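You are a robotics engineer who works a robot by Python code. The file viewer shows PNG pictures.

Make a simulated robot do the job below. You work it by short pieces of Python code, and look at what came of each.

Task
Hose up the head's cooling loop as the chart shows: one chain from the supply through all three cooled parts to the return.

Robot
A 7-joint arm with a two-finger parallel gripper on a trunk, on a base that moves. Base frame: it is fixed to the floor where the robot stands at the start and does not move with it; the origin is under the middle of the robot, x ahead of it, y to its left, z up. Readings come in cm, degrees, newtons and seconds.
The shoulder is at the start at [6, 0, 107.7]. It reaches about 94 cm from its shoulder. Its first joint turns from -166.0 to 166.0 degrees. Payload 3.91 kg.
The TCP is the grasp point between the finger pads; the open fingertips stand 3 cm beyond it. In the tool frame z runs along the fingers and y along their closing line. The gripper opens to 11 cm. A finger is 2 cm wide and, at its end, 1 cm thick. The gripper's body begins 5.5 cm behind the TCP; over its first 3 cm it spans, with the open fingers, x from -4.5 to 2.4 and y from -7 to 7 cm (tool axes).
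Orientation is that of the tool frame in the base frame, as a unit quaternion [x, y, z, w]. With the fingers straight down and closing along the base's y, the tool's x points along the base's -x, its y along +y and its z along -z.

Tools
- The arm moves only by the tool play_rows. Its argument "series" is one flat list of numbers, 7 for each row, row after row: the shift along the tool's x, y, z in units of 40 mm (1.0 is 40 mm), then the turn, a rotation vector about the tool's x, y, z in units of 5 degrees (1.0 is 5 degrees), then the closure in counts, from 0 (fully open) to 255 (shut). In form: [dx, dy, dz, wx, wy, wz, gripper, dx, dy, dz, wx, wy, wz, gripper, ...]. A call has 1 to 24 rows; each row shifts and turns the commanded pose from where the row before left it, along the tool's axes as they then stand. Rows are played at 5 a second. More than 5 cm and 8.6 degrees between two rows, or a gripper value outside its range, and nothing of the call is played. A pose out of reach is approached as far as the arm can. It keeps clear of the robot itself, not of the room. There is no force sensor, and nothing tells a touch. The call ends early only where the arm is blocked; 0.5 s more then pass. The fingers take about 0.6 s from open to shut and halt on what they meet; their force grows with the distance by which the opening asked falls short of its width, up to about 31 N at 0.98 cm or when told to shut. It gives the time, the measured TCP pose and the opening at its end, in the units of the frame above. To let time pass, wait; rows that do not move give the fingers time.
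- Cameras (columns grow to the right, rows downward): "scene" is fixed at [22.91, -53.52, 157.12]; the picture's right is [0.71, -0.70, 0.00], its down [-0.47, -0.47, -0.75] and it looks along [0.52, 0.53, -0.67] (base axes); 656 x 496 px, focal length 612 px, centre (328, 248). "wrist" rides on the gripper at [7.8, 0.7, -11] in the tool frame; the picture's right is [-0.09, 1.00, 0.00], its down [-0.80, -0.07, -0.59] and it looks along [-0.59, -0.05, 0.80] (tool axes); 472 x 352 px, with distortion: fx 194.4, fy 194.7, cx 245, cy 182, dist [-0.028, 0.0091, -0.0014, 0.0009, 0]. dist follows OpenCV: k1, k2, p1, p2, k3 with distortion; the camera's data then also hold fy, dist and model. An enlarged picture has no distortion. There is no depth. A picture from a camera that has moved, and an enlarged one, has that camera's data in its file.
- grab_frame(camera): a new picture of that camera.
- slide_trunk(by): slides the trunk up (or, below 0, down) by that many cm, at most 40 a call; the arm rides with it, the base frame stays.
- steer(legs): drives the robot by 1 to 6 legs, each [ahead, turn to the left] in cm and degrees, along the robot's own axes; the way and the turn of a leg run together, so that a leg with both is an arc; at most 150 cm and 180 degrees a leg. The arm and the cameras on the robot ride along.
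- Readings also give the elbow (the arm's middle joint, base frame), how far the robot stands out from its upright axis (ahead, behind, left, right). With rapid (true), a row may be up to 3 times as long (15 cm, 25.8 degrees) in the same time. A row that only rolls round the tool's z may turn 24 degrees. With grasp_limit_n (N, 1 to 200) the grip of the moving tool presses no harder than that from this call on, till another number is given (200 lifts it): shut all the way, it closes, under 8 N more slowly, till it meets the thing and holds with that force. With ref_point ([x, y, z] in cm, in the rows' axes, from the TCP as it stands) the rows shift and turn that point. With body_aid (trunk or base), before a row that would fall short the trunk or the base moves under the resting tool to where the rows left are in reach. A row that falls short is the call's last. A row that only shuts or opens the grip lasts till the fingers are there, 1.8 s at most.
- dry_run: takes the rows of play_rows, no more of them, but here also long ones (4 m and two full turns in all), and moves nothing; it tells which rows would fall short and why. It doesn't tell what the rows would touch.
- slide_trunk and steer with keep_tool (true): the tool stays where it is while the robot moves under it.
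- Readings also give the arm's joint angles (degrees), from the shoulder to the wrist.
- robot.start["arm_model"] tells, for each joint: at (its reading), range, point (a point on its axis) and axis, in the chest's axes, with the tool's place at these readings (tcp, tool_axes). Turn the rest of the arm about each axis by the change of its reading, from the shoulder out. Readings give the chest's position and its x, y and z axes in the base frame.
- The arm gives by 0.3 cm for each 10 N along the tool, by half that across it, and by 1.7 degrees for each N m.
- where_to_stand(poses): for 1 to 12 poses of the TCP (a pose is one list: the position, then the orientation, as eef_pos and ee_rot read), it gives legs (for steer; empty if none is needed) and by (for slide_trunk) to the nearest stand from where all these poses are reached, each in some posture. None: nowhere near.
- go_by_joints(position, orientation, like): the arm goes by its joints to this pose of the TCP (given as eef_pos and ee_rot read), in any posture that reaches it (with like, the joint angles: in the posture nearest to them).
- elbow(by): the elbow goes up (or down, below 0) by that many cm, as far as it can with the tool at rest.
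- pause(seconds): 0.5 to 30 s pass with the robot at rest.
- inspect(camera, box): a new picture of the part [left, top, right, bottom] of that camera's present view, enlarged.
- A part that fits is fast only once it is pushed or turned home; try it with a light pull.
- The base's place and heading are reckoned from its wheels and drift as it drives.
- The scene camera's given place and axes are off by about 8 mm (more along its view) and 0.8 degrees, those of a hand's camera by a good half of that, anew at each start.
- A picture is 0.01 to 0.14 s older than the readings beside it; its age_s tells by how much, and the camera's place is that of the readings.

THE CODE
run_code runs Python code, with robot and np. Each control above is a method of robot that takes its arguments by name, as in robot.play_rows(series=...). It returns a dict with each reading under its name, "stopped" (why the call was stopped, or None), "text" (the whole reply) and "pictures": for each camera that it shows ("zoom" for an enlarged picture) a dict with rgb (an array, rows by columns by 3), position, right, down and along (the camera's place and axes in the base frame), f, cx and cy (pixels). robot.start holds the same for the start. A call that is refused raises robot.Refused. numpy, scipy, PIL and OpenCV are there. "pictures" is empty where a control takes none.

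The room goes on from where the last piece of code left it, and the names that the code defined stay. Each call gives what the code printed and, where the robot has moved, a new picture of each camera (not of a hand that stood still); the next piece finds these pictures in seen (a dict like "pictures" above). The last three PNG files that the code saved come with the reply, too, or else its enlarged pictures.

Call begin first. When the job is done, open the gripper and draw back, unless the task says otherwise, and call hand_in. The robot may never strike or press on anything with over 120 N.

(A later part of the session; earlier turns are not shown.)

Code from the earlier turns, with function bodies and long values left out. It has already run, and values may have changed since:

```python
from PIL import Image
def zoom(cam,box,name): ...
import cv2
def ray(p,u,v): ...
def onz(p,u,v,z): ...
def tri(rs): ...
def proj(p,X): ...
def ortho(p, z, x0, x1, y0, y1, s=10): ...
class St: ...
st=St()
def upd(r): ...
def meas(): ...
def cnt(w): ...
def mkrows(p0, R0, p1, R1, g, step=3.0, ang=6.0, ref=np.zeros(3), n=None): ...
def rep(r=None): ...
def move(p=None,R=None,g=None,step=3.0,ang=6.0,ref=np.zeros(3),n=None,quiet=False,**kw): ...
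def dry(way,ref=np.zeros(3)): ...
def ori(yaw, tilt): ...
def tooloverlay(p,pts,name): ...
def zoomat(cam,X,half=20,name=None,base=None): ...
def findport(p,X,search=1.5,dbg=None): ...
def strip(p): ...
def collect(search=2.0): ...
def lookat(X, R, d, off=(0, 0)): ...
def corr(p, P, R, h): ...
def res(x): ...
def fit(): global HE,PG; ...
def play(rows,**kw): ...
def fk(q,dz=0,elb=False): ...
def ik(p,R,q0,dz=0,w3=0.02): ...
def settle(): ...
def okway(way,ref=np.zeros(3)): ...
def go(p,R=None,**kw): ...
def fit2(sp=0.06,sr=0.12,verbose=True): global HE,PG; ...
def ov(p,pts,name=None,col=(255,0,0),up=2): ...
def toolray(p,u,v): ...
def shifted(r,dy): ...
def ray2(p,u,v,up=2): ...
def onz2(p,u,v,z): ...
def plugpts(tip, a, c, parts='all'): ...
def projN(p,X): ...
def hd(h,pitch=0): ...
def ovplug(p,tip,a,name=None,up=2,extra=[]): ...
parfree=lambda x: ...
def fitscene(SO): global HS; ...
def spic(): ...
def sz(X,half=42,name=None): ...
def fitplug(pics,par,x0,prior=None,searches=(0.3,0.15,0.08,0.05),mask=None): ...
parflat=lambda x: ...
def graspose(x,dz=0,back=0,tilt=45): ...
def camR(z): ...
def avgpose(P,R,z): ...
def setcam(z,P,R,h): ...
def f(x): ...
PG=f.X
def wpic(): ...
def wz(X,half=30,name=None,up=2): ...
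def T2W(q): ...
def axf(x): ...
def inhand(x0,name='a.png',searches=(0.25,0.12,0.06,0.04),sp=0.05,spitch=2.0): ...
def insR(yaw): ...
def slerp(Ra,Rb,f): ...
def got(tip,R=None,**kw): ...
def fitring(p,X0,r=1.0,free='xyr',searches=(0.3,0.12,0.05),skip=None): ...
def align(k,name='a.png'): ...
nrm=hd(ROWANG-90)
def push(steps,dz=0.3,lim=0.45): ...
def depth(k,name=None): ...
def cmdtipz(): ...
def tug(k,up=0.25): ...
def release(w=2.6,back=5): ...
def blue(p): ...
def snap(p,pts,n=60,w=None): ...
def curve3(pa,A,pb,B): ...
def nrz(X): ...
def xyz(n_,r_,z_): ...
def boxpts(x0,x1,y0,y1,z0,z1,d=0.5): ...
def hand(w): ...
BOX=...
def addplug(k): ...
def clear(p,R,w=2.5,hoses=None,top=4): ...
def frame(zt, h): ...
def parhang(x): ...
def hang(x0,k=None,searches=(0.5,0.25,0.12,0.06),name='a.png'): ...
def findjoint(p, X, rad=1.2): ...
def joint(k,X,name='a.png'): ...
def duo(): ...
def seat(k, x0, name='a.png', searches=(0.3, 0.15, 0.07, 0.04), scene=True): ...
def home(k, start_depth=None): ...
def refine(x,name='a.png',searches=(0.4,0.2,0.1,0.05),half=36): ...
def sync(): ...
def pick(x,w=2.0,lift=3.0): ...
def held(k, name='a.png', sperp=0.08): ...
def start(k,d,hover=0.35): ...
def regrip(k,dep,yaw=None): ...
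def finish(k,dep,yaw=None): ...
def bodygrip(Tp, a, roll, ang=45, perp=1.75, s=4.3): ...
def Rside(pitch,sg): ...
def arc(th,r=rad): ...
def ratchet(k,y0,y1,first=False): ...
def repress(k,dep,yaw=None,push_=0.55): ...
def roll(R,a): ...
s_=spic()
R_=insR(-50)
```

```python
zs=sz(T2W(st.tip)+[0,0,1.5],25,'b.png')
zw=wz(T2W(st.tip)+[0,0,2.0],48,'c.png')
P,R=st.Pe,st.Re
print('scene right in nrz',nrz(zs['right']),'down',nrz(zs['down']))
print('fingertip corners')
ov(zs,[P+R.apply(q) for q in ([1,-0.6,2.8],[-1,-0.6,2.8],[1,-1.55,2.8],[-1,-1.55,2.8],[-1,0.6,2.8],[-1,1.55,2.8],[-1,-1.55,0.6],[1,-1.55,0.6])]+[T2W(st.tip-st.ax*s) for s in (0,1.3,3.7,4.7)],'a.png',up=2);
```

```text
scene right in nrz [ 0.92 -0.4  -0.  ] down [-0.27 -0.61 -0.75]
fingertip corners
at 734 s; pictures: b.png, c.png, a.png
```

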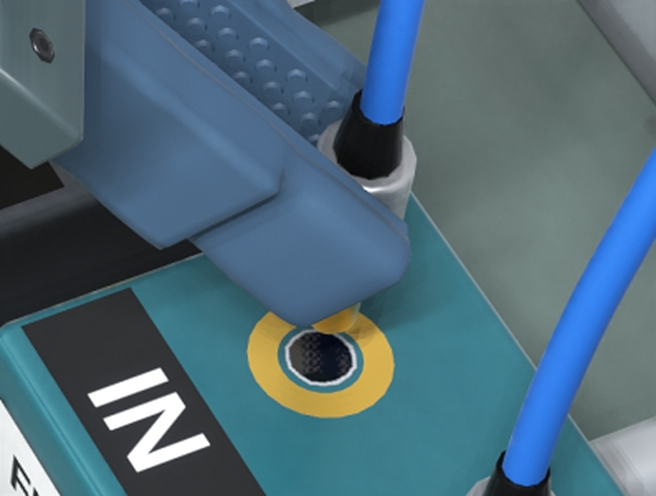

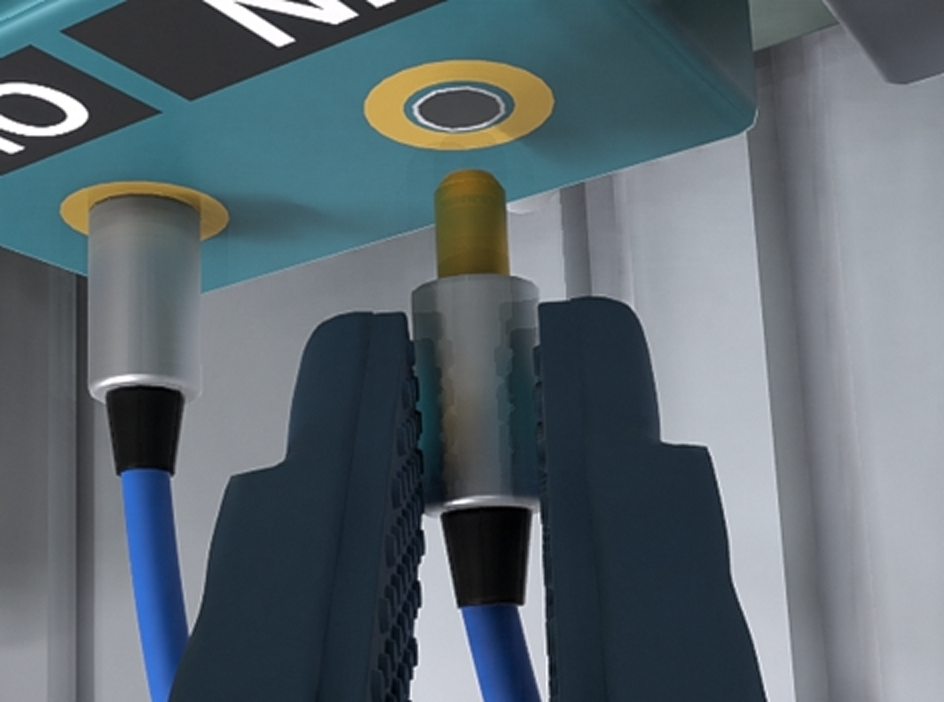

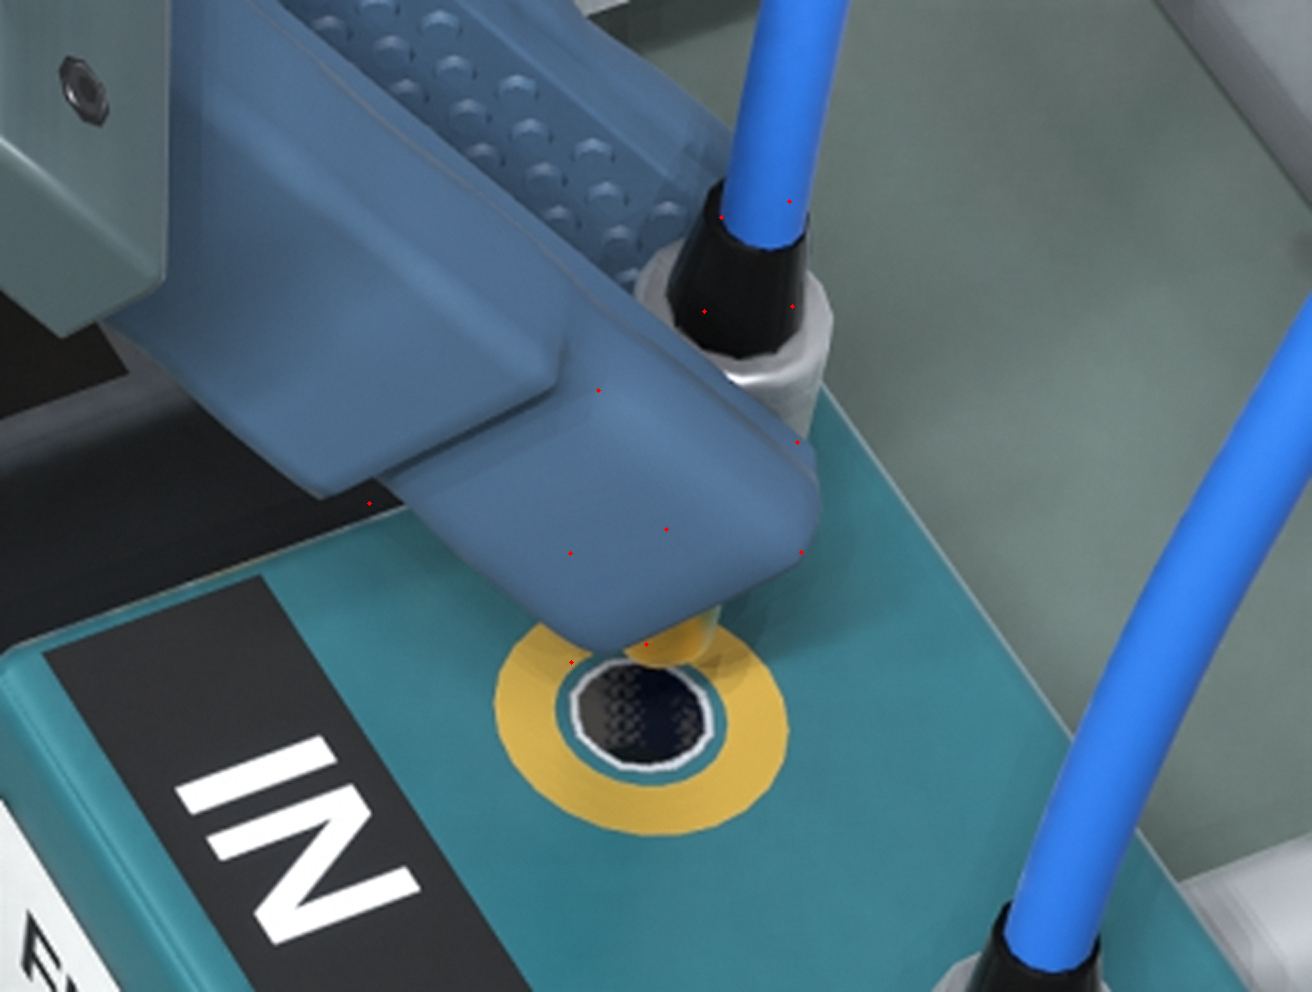

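```python
st.ih=st.ih+np.array([-0.11,0,0.11,2.2,0])
d,a=held('FI',sperp=0.15)
```

```text
inhand [ 1.61 -0.03  4.68 46.7  -0.75] perp 2.26 tip-port [0.06 0.03 0.8 ] lean [-2.71  0.58] ring off [ 0.01 -0.13 -0.  ]
at 734 s; pictures: scene, wrist, a.png
```

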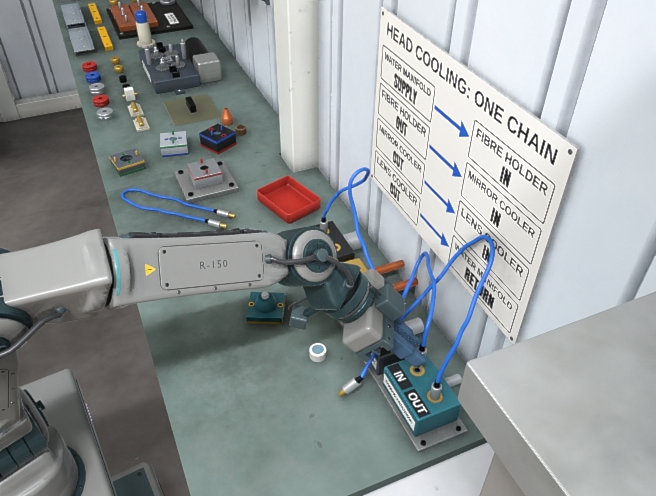

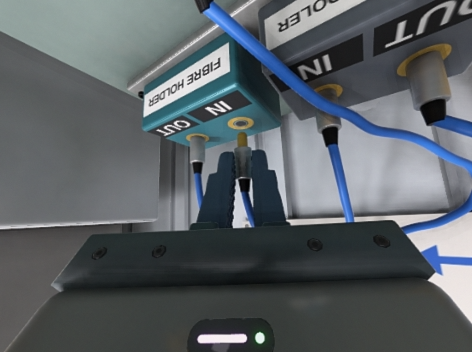

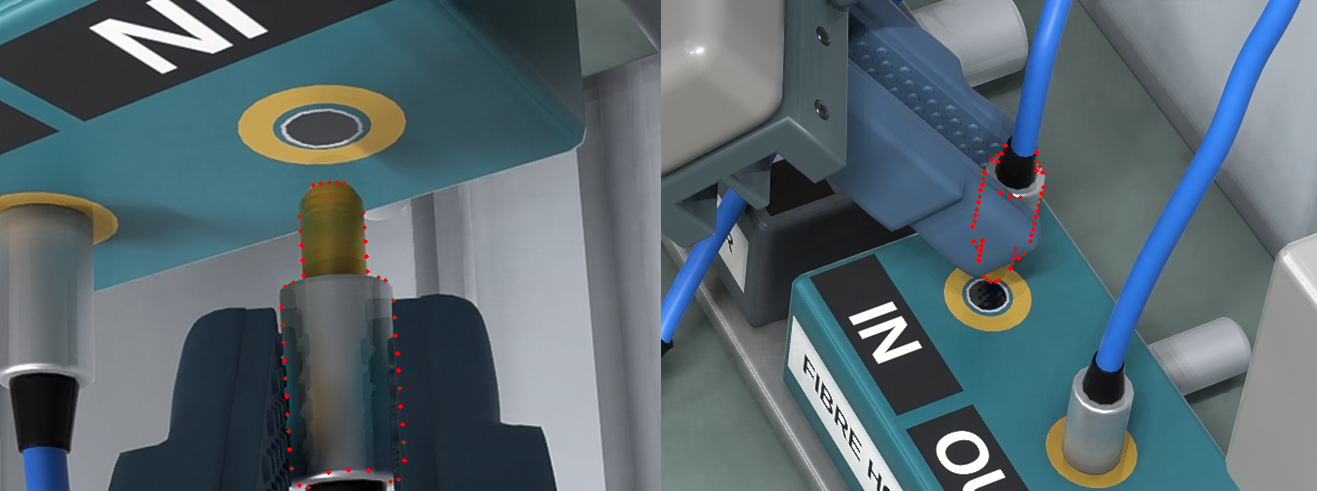

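```python
T0=st.p+st.R.apply(st.tip)
got(T0,insR(-50),quiet=True)
sync();d,a=held('FI',sperp=0.12)
dep=start('FI',d)
```

```text
inhand [ 1.62 -0.03  4.68 46.85 -0.73] perp 2.27 tip-port [0.08 0.05 0.8 ] lean [-0.05  0.31] ring off [ 0.03 -0.1   0.03]
inhand [ 1.63 -0.03  4.66 46.75 -0.91] perp 2.23 tip-port [-0.05 -0.01  0.47] lean [-0.09  0.12] ring off [ 0.1  -0.07 -0.  ]
depth 0.23 err [0.09 0.06 0.15] 1.22
depth 0.37 err [0.07 0.02 0.25] 1.22
depth 0.62 err [-0.01  0.02  0.16] 1.24
depth 0.74 err [ 0.04 -0.05  0.18] 1.24
at 742 s; pictures: scene, wrist, a.png, b.png
```

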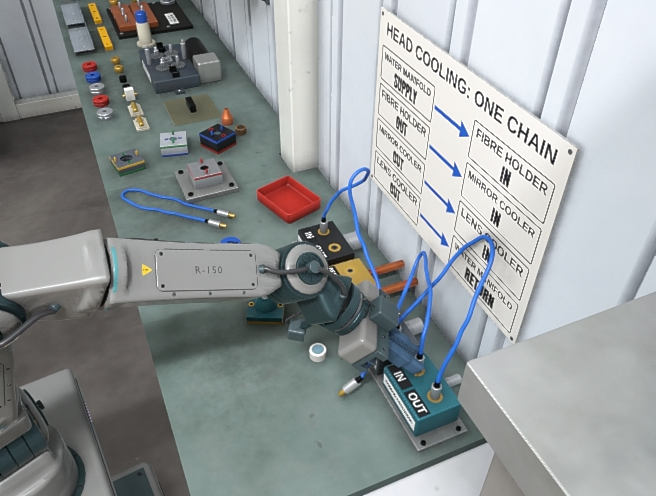

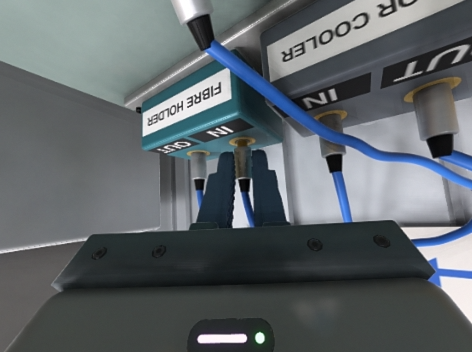

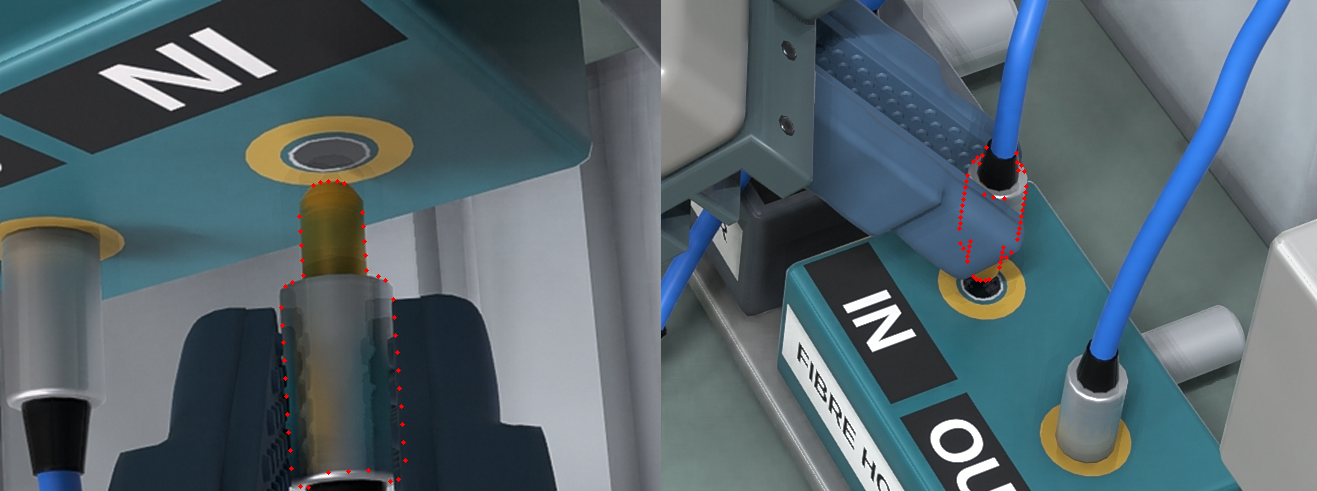

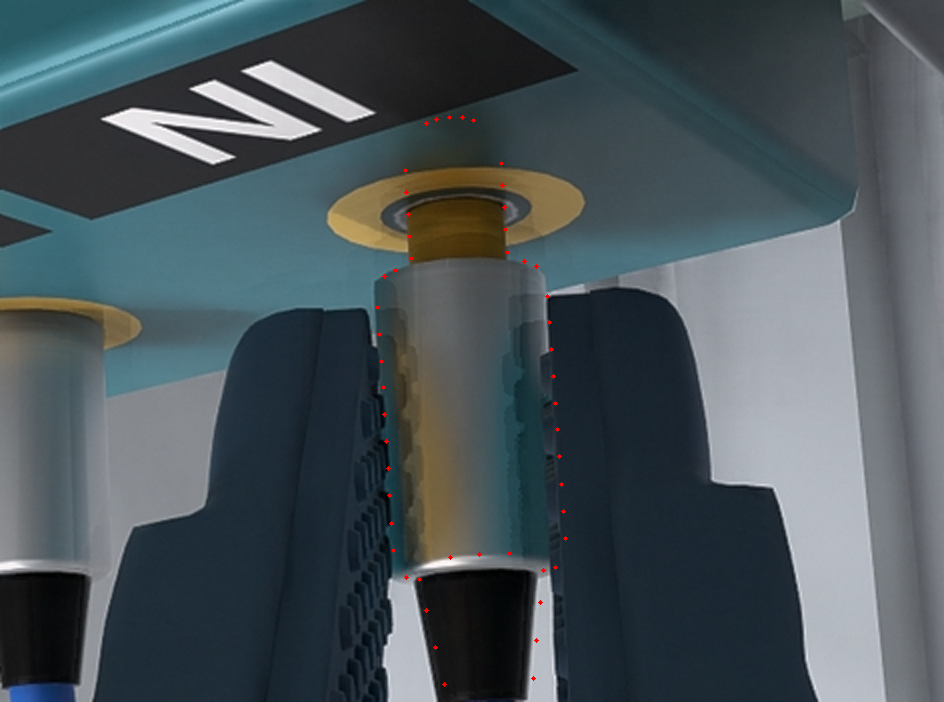

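```python
finish('FI',dep,-50)
sz(xyz(72,6,93),90,'c.png');
```

```text
fix [-0.05  0.01  0.08] 0.005
t 745.5 p [ 68.67 -23.35  90.46] err [-0.01  0.11 -0.18] rerr [-0.14 -0.14 -0.24] open 1.26 q [-106.1, -21.3, -113.2, 104.9, -64.4, 36.7, 63.7] elb [26.66, -2.34, 114.77] stop None
in hand shift [-0.09  0.  ]
depth 0.74
cmd -0.95 depth 0.76 err [-0.01  0.1   0.28]
cmd -1.25 depth 0.89 err [-0.14  0.1   0.4 ]
cmd -1.55 depth 1.16 err [-0.08  0.1   0.41]
cmd -1.69 depth 1.32 err [-0.03  0.06  0.49]
final depth 1.33 [-0.04  0.07  0.57]
cmd tip z -1.13 tip z -1.24 err n,row,z [-0.12 -0.03 -0.1 ] rerr [ 0.35  0.04 -0.07] 1.26
depth under pull 1.34
t 755.2 p [ 66.35 -20.68  93.85] err [-0.06  0.07 -0.05] rerr [ 0.14 -0.15 -0.27] open 2.68 q [-94.1, -14.3, -102.8, 107.3, -53.7, 36.2, 56.8] elb [24.76, 2.11, 116.61] stop None
FI depth 1.34 lean [-0.69  0.23] off [0. 0.] e 0.004 err [-0.07  0.04 -0.01]
at 756 s; pictures: scene, wrist, a.png, b.png, c.png
```

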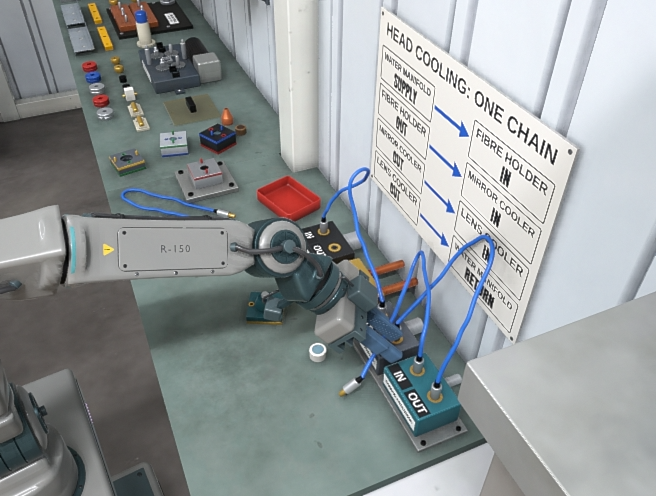

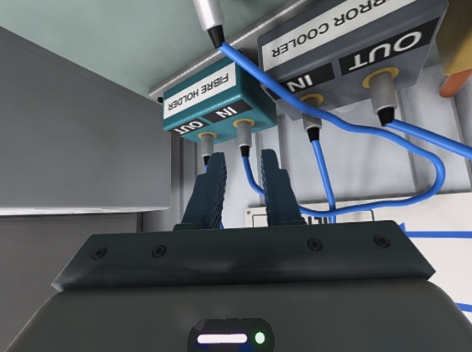

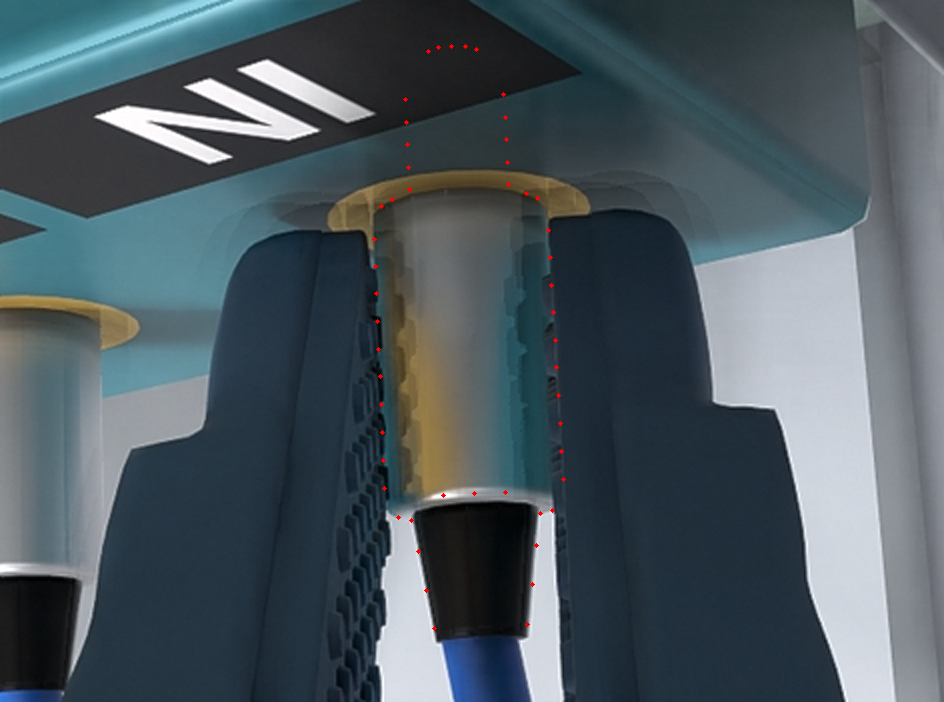

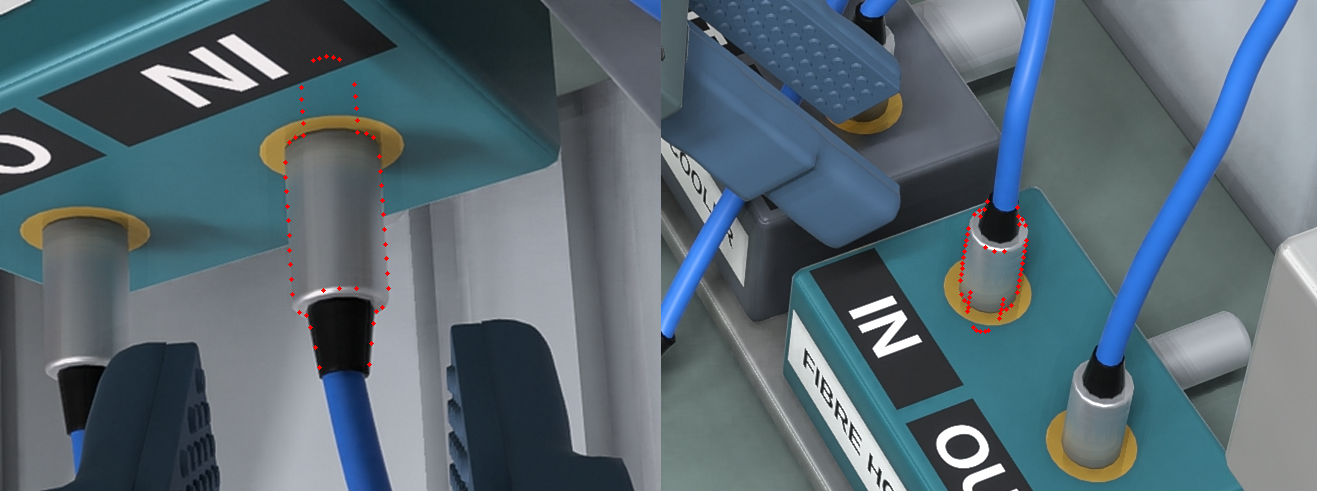

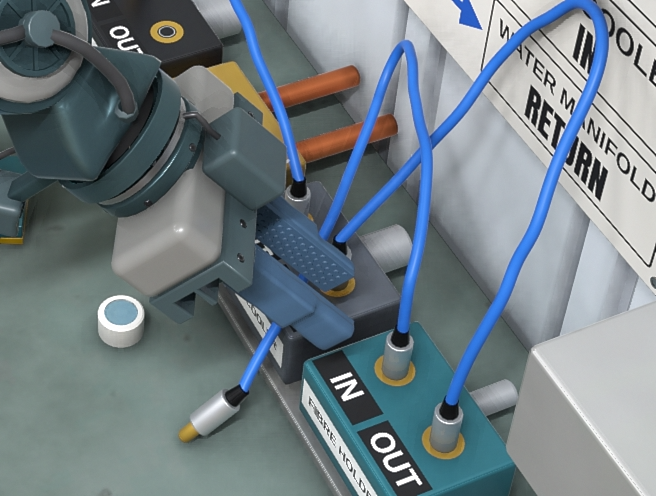

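```python
go(st.p+st.R.apply([0,0,-5])+xyz(-4,1,0),quiet=True);settle()
w_=wpic();s_=spic()
Image.fromarray(cv2.resize(w_['rgb'],None,fx=2,fy=2,interpolation=cv2.INTER_CUBIC)).save('b.png')
zs=sz(xyz(68,6,88),60,'a.png')
```

```text
at 757 s; pictures: scene, wrist, b.png, a.png
```

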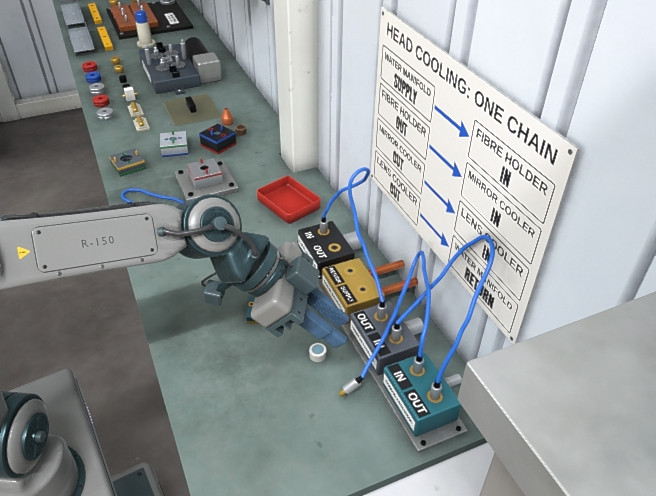

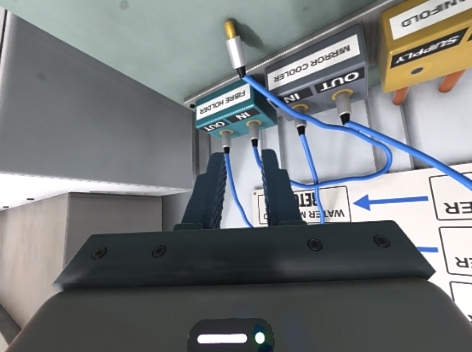

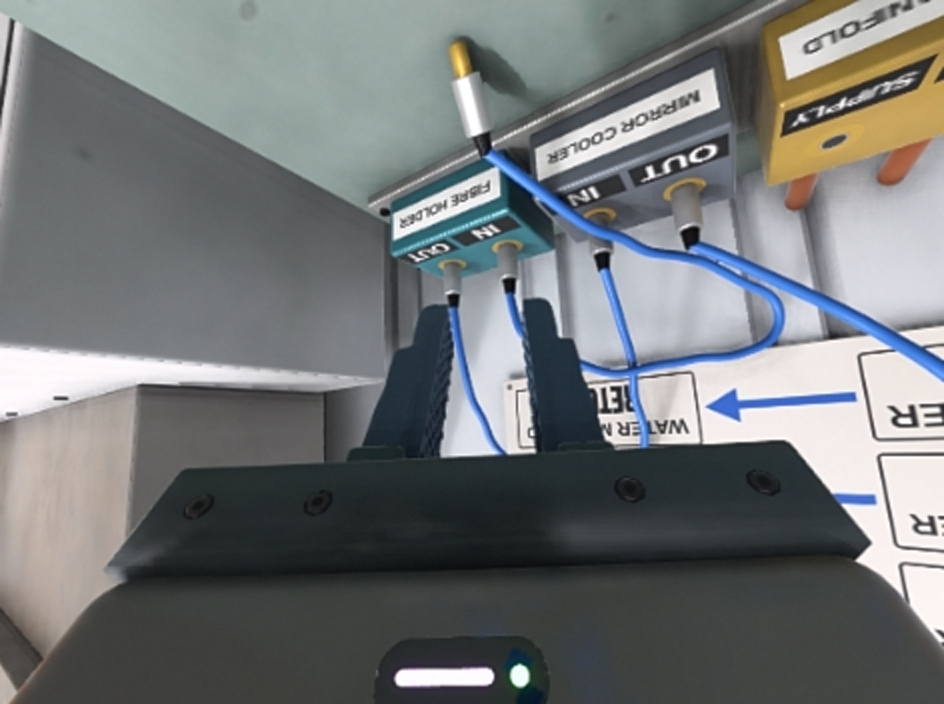

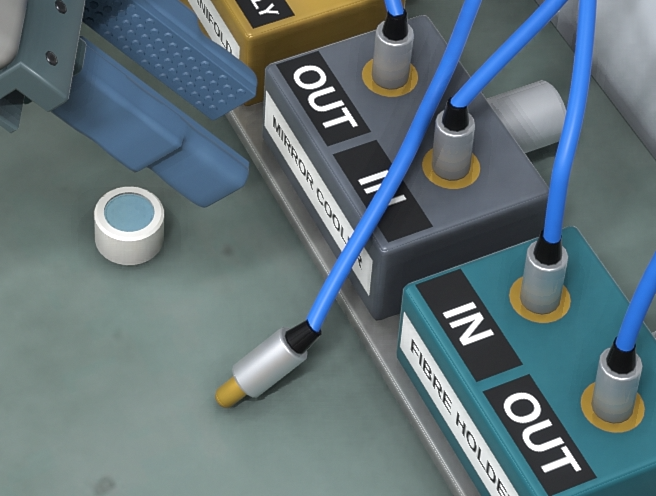

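```python
Tt,e1=tri([ray2(w_,457,38),ray(zs,218,401)]);Th,e2=tri([ray2(w_,486,152),ray(zs,313,327)])
print(nrz(Tt),e1,nrz(Th),e2,np.linalg.norm(Tt-Th));a=(Tt-Th)/np.linalg.norm(Tt-Th)
x0=np.r_[Tt,np.degrees(np.arctan2(a[1],a[0])),np.degrees(np.arcsin(a[2]))];print(x0,parfree(x0)[1],a)
B_=snap(w_,[(244,77),(265,93),(290,111),(320,126),(350,130),(375,141),(389,155),(382,172),(350,181),(315,186),(293,182)],n=80,w=3)
A_=snap(zs,[(317,320),(345,262),(380,203),(420,128),(455,50),(472,3)],n=14,w=12)
C_=curve3(zs,A_,w_,B_[:45]);print(np.c_[nrz(C_[:,:3]),C_[:,3]].round(2));HB=C_[:,:3]
```

```text
[63.6   5.59 82.2 ] [0.03, 0.03] [66.85  4.88 85.56] [0.08, 0.08] 4.7238203621935195
[ 61.37 -17.6   82.2  146.53 -45.3 ] [-0.59  0.39 -0.71] [-0.59  0.39 -0.71]
[[67.05  5.1  85.75  0.  ]
 [67.73  5.56 86.23  0.01]
 [68.47  5.99 86.67  0.01]
 [69.18  6.43 87.11  0.01]
 [69.92  6.87 87.51  0.  ]
 [70.64  7.36 87.93  0.01]
 [71.46  7.84 88.27  0.  ]
 [72.21  8.41 88.63  0.  ]
 [72.97  9.03 88.95  0.  ]
 [73.77  9.69 89.21  0.  ]
 [74.63 10.41 89.4   0.  ]
 [75.47 11.2  89.58  0.  ]
 [76.31 12.   89.76  0.01]
 [77.15 12.84 89.97  0.  ]]
at 757 s; pictures: none, as the robot has not moved
```

```python
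settle();c=(Tt+Th)/2;zw=wz(c,40);zs=sz(c,42)
x,e=fitplug([zw,zs],parfree,x0,searches=(0.3,0.15,0.07,0.04));print(x,e)
A1=ovplug(zw,*parfree(x),up=1.4);B1=ovplug(zs,*parfree(x),up=1);H=min(A1.shape[0],B1.shape[0]);Image.fromarray(np.hstack([A1[:H],B1[:H]])).save('a.png')
Tp,a=parfree(x);xfree=x
BOX.pop('plugsB',None)
for rl in (-15,0,15):
    p_,R_=bodygrip(Tp,a,rl);print(rl,nrz(p_),nrz(R_.apply([0,0,1])),clear(p_,R_,2.2,{'B':HB},top=6))
pG,RG=bodygrip(Tp,a,0)
print(okway([(pG+[0,0,8]-nrm*1.5,RG),(pG,RG)]))
```

```text
[ 61.36 -17.7   82.34 147.29 -45.56] 0.005926795485544021
-15 [65.3   4.68 86.59] [ 0.03  0.18 -0.98] [('fing-B', 0.79), ('fing-bench', 1.24), ('fing-plate', 2.33), ('fing-blkMI', 3.35), ('fing-blkFO', 3.4), ('body-plugFI', 4.15)]
0 [65.35  5.14 86.63] [ 0.01 -0.   -1.  ] [('fing-B', 0.72), ('fing-bench', 1.62), ('fing-plate', 2.06), ('fing-blkMI', 2.86), ('fing-blkFO', 3.57), ('body-plugMI', 3.95)]
15 [65.48  5.57 86.59] [-0.04 -0.18 -0.98] [('fing-B', 0.67), ('fing-bench', 1.24), ('fing-plate', 1.66), ('fing-blkMI', 2.32), ('body-plugMI', 3.0), ('fing-blkFO', 3.39)]
True
at 758 s; pictures: scene, wrist, a.png
```

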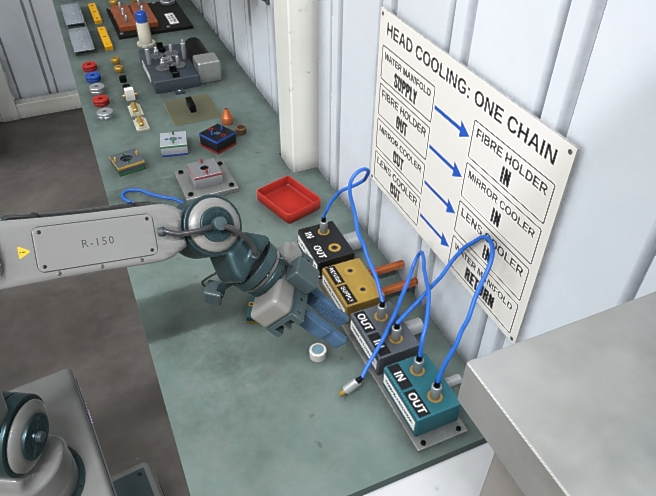

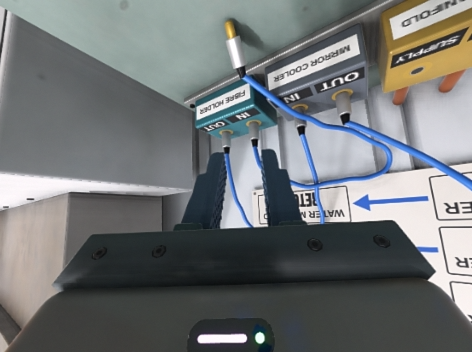

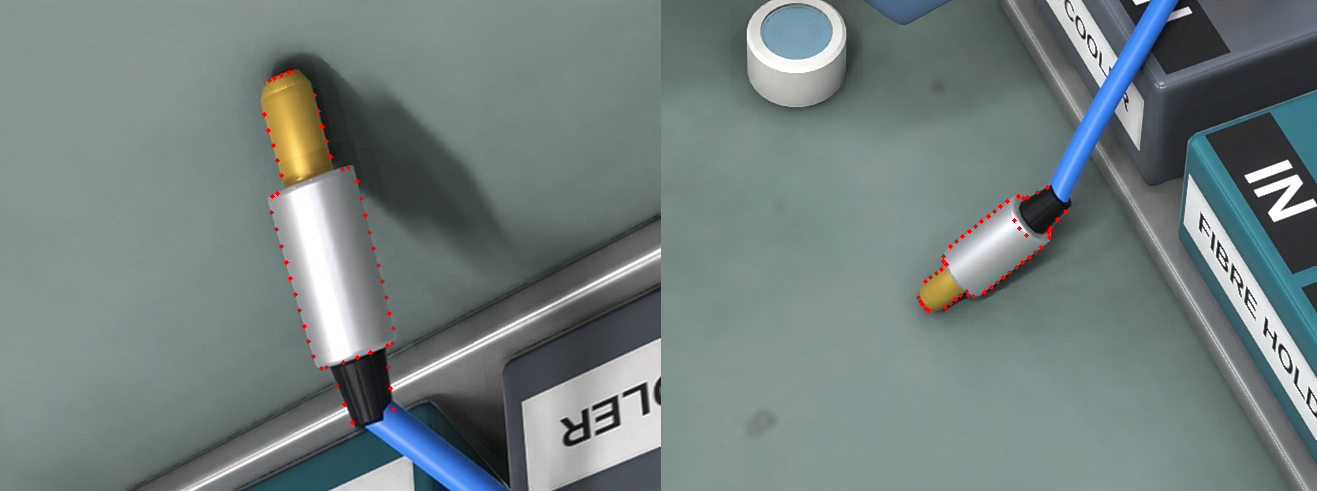

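```python
go(pG+[0,0,9]-nrm*3,RG,g=cnt(2.3),quiet=True)
go(pG+[0,0,2.5]-nrm*0.3,RG,step=1.5,quiet=True);settle();rep()
def refree(x,name='a.png',searches=(0.3,0.15,0.07,0.04),scene=True):
    settle();Tp,a=parfree(x);c=Tp-a*2.2;zw=wz(c,38);zs=sz(c,42)
    x,e=fitplug([zw,zs] if scene else [zw],parfree,x,searches=searches)
    A1=ovplug(zw,*parfree(x),up=1.4);B1=ovplug(zs,*parfree(x),up=1);H=min(A1.shape[0],B1.shape[0]);Image.fromarray(np.hstack([A1[:H],B1[:H]])).save(name)
    Tp,a=parfree(x);print(x,round(e,3),'tip in tool',st.Re.inv().apply(Tp-st.Pe),'axis',st.Re.inv().apply(a));return x
xfree=refree(xfree)
```

```text
t 761.8 p [ 62.34 -18.64  89.  ] err [-0.22 -0.09 -0.13] rerr [-0.   -0.16 -0.06] open 2.25 q [-106.9, -37.7, -102.3, 87.6, -37.0, 83.8, 23.9] elb [27.89, -11.16, 109.72] stop None
[ 61.37 -17.74  82.4  147.79 -45.64] 0.005 tip in tool [1.38 0.2  6.59] axis [ 0.71 -0.01  0.71]
at 762 s; pictures: scene, wrist, a.png
```

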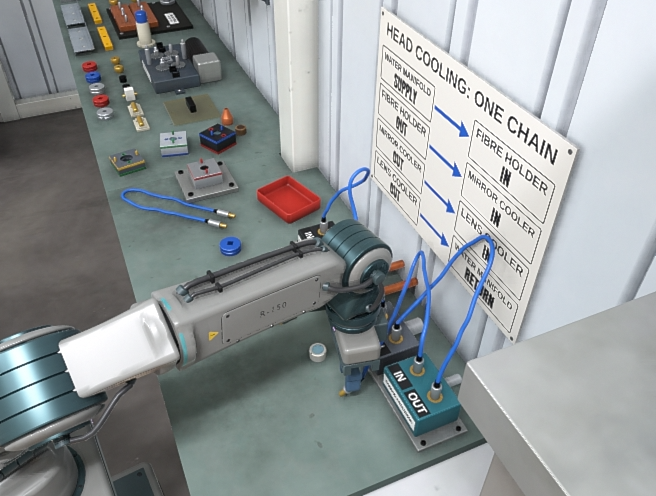

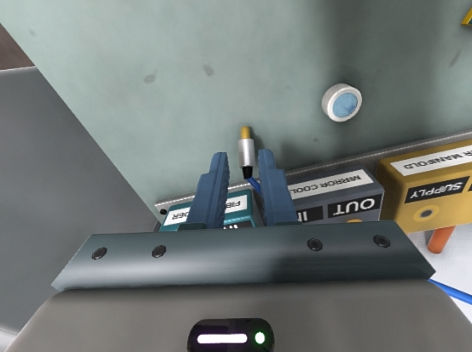

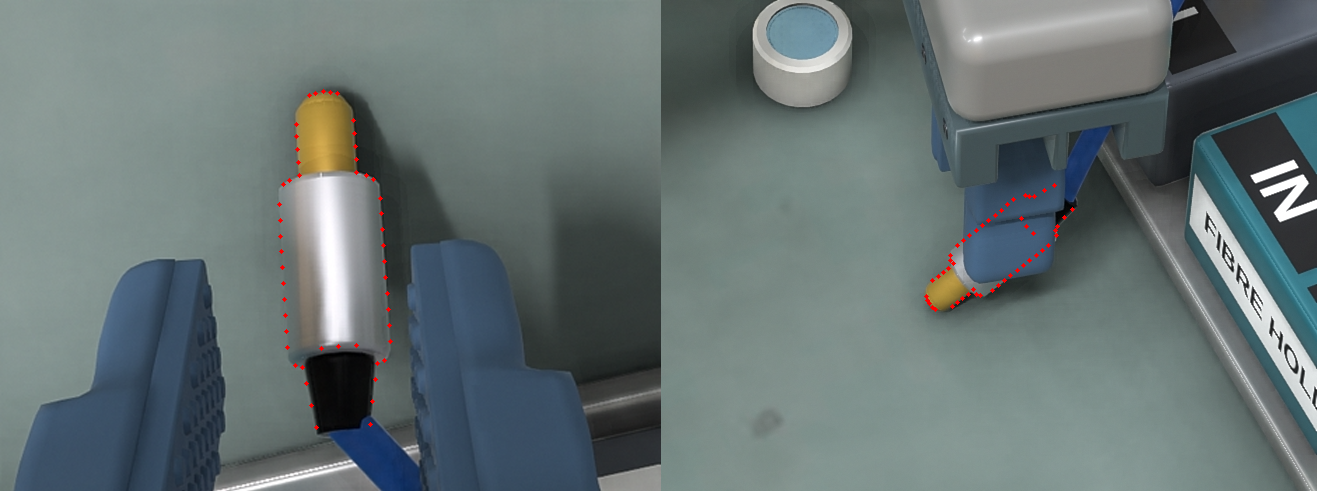

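```python
Tp,a=parfree(xfree);t=st.Re.inv().apply(Tp-st.Pe);dv=st.Re.apply(t-np.array([1.85,0,4.25]))
move(st.p+dv*np.array([1,1,0.3]),quiet=True);move(st.p+dv*np.array([0,0,0.7]),step=0.6,quiet=True)
xfree=refree(xfree,'c.png',searches=(0.2,0.1,0.05))
move(g=255,grasp_limit_n=200)
move(st.p+[0,0,2.0],step=0.7)
if st.r['opening']>1.0: inhand(np.array([1.85,0,4.25,45,0]),sp=0.1)
```

```text
[ 61.36 -17.77  82.47 147.97 -45.48] 0.007 tip in tool [ 1.87 -0.13  4.28] axis [ 0.71 -0.01  0.71]
t 765.0 p [ 62.91 -18.63  86.69] err [-0.18  0.02 -0.11] rerr [-0.   -0.16 -0.06] open 1.21 q [-108.0, -39.1, -103.6, 89.3, -38.4, 81.4, 25.2] elb [28.46, -11.64, 109.36] stop None
t 766.0 p [ 63.07 -18.61  88.86] err [-0.02  0.04  0.06] rerr [ 0.11 -0.19 -0.06] open 1.21 q [-108.2, -38.3, -102.9, 86.9, -37.5, 83.9, 24.3] elb [28.7, -11.0, 109.66] stop None
inhand [ 1.85  0.    4.25 45.39  0.14] perp 1.72 s 4.3
at 767 s; pictures: scene, wrist, c.png, a.png
```

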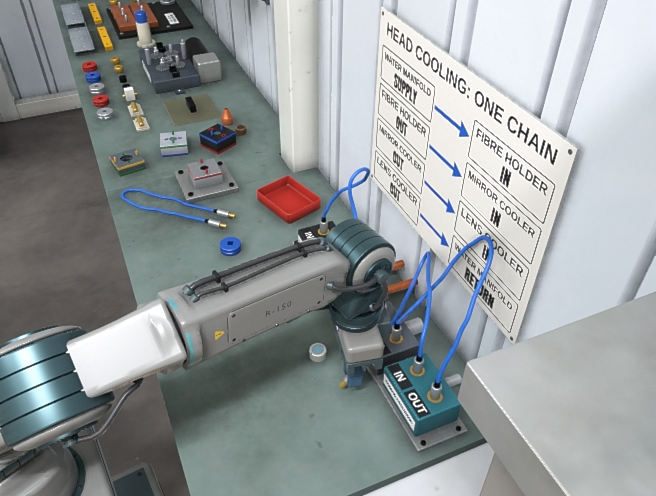

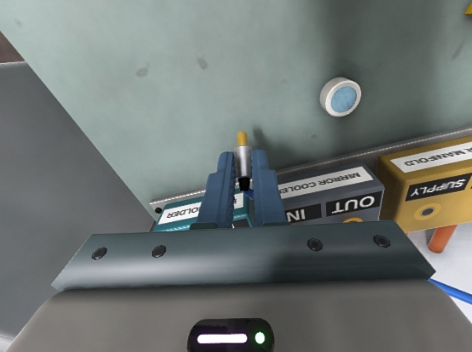

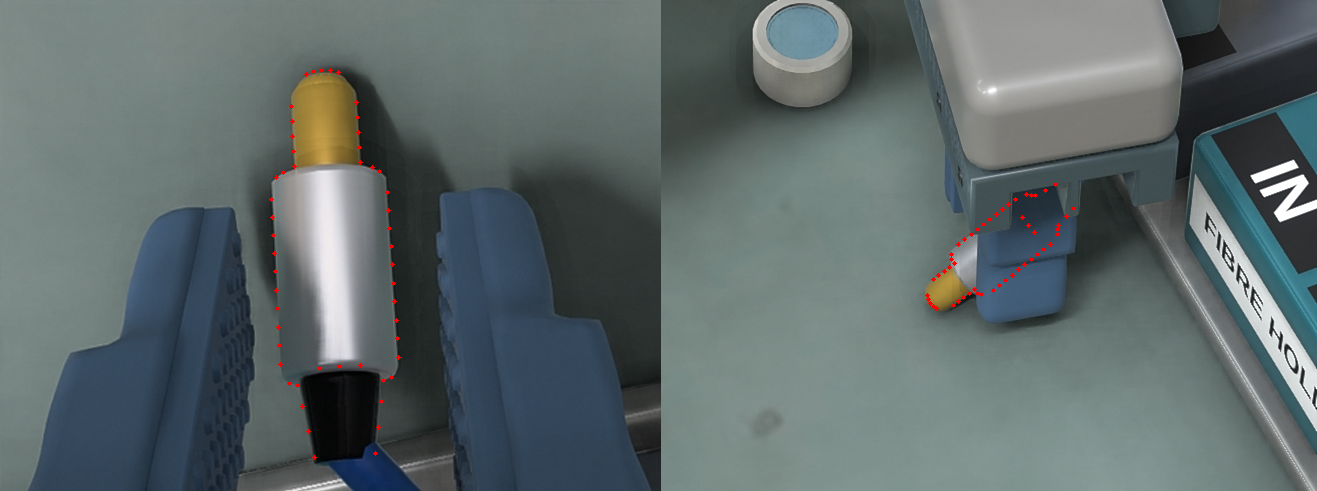

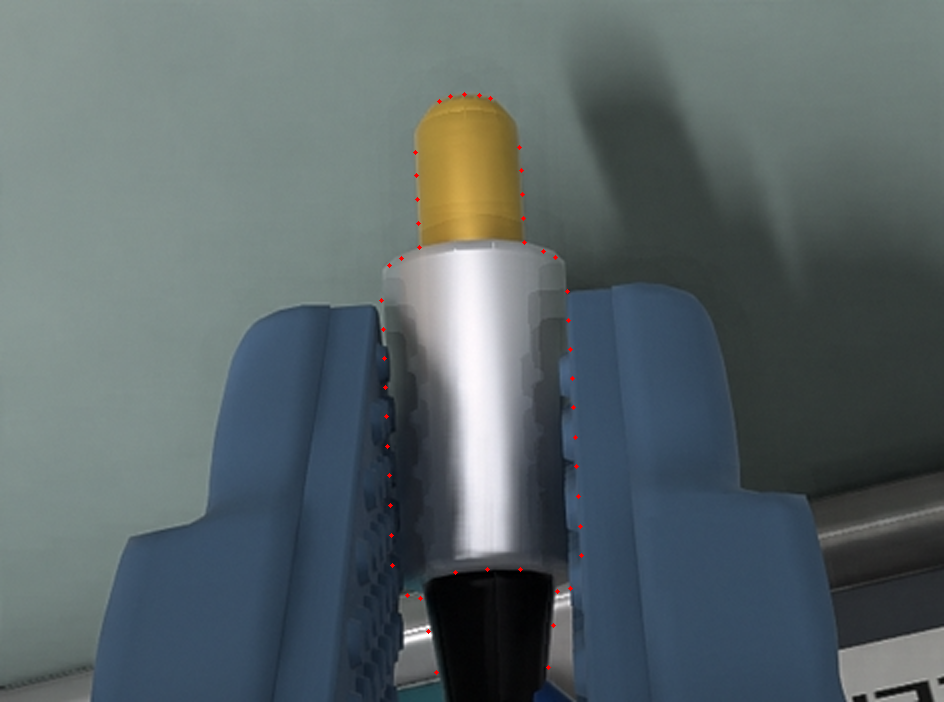

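```python
got(xyz(58,6,94),insR(-28),step=1.0,ang=4,quiet=True);settle();rep()
sz(xyz(72,10,96),100,'a.png');
```

```text
t 769.9 p [ 54.68 -14.27  98.22] err [-0.09  0.12 -0.08] rerr [ 0.2   0.28 -0.5 ] open 1.21 q [-47.4, -36.4, -49.6, 121.0, -47.9, 43.8, 30.0] elb [7.33, -0.78, 112.32] stop None
at 770 s; pictures: scene, wrist, a.png
```

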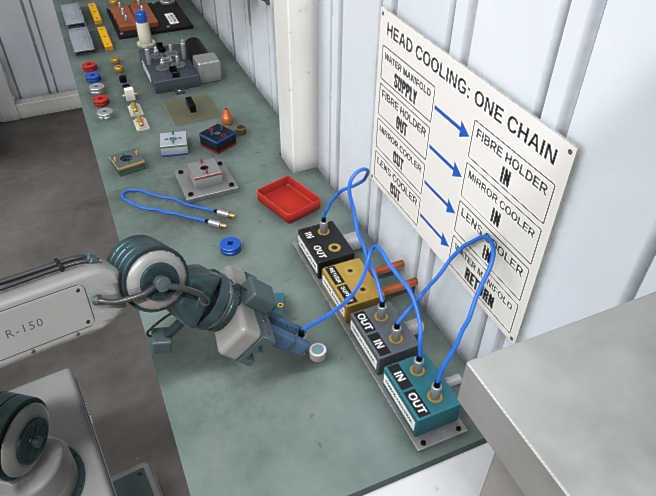

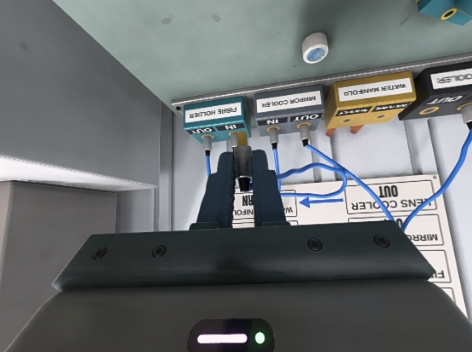

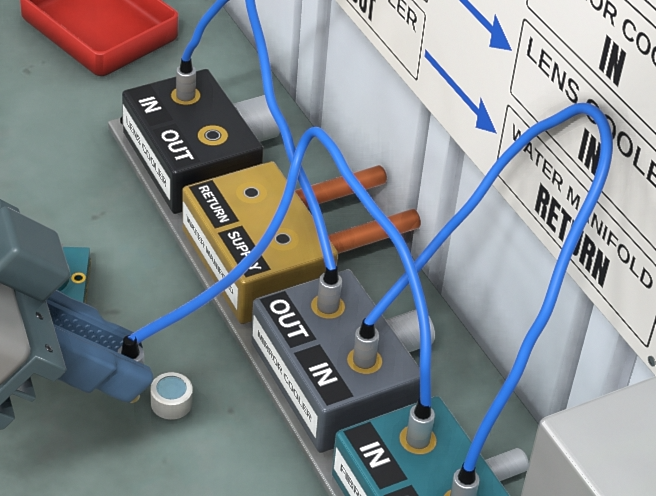

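```python
got(xyz(60,19,95),insR(-21),step=1.0,ang=4,quiet=True);settle()
sz(xyz(72,12,96),100,'a.png')
got(xyz(67,19.5,91.5),step=1.0,ang=4,quiet=True);settle();rep()
sz(xyz(72,12,96),100,'b.png');
```

```text
t 776.2 p [67.78 -5.27 95.74] err [-0.15 -0.06 -0.06] rerr [0.04 0.15 0.09] open 1.21 q [-63.9, -15.9, -60.2, 116.1, -36.6, 30.3, 30.4] elb [19.88, 4.16, 117.21] stop None
at 776 s; pictures: scene, wrist, a.png, b.png
```

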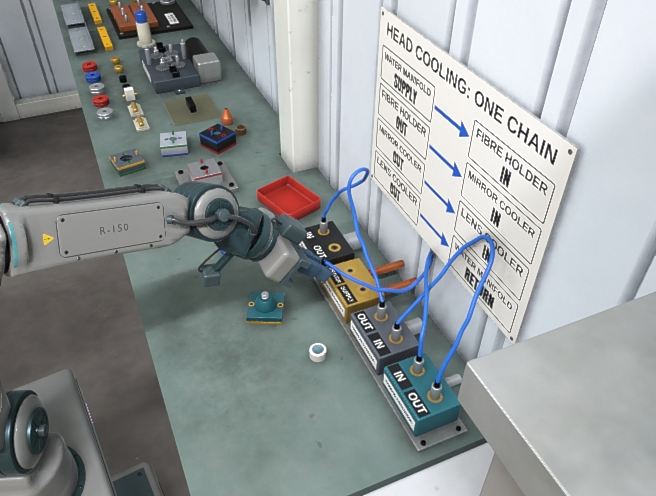

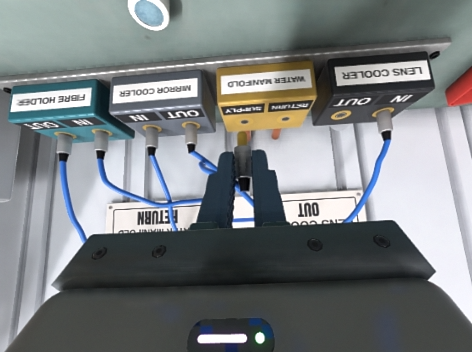

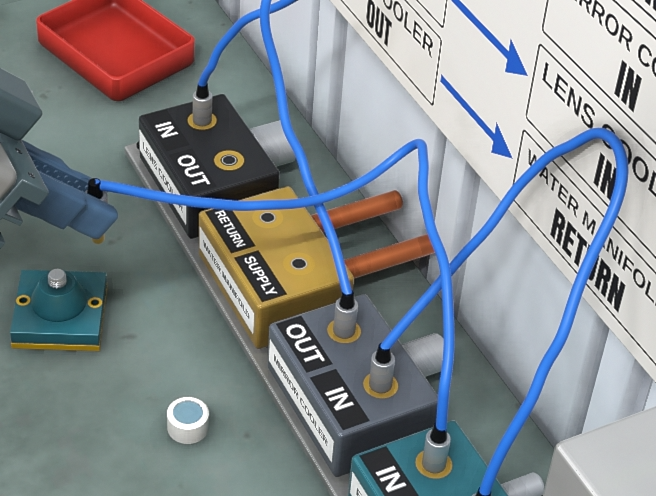

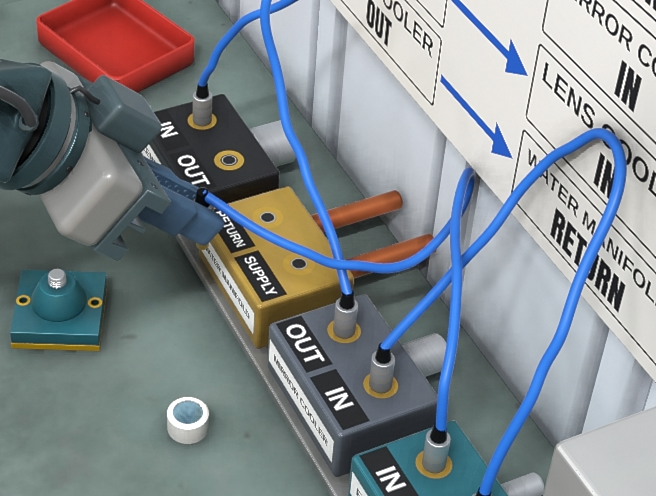

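```python
got(xyz(62,18,101),step=1.5,quiet=True)
got(xyz(70,17,103),step=1.2,quiet=True);settle()
sz(xyz(72,12,100),110,'a.png')
got(xyz(71,17.5,96),step=1.0,quiet=True);settle()
sz(xyz(72,12,100),110,'b.png')
got(xyz(71,19,89.5),step=1.0,quiet=True);settle();rep()
sz(xyz(72,12,100),110,'c.png');
```

```text
t 785.7 p [71.38 -7.13 93.83] err [-0.1  -0.01  0.03] rerr [ 0.1   0.25 -0.02] open 1.21 q [-86.2, -10.6, -86.7, 112.3, -28.7, 25.0, 23.0] elb [24.41, 5.37, 117.44] stop None
at 786 s; pictures: scene, wrist, a.png, b.png, c.png
```

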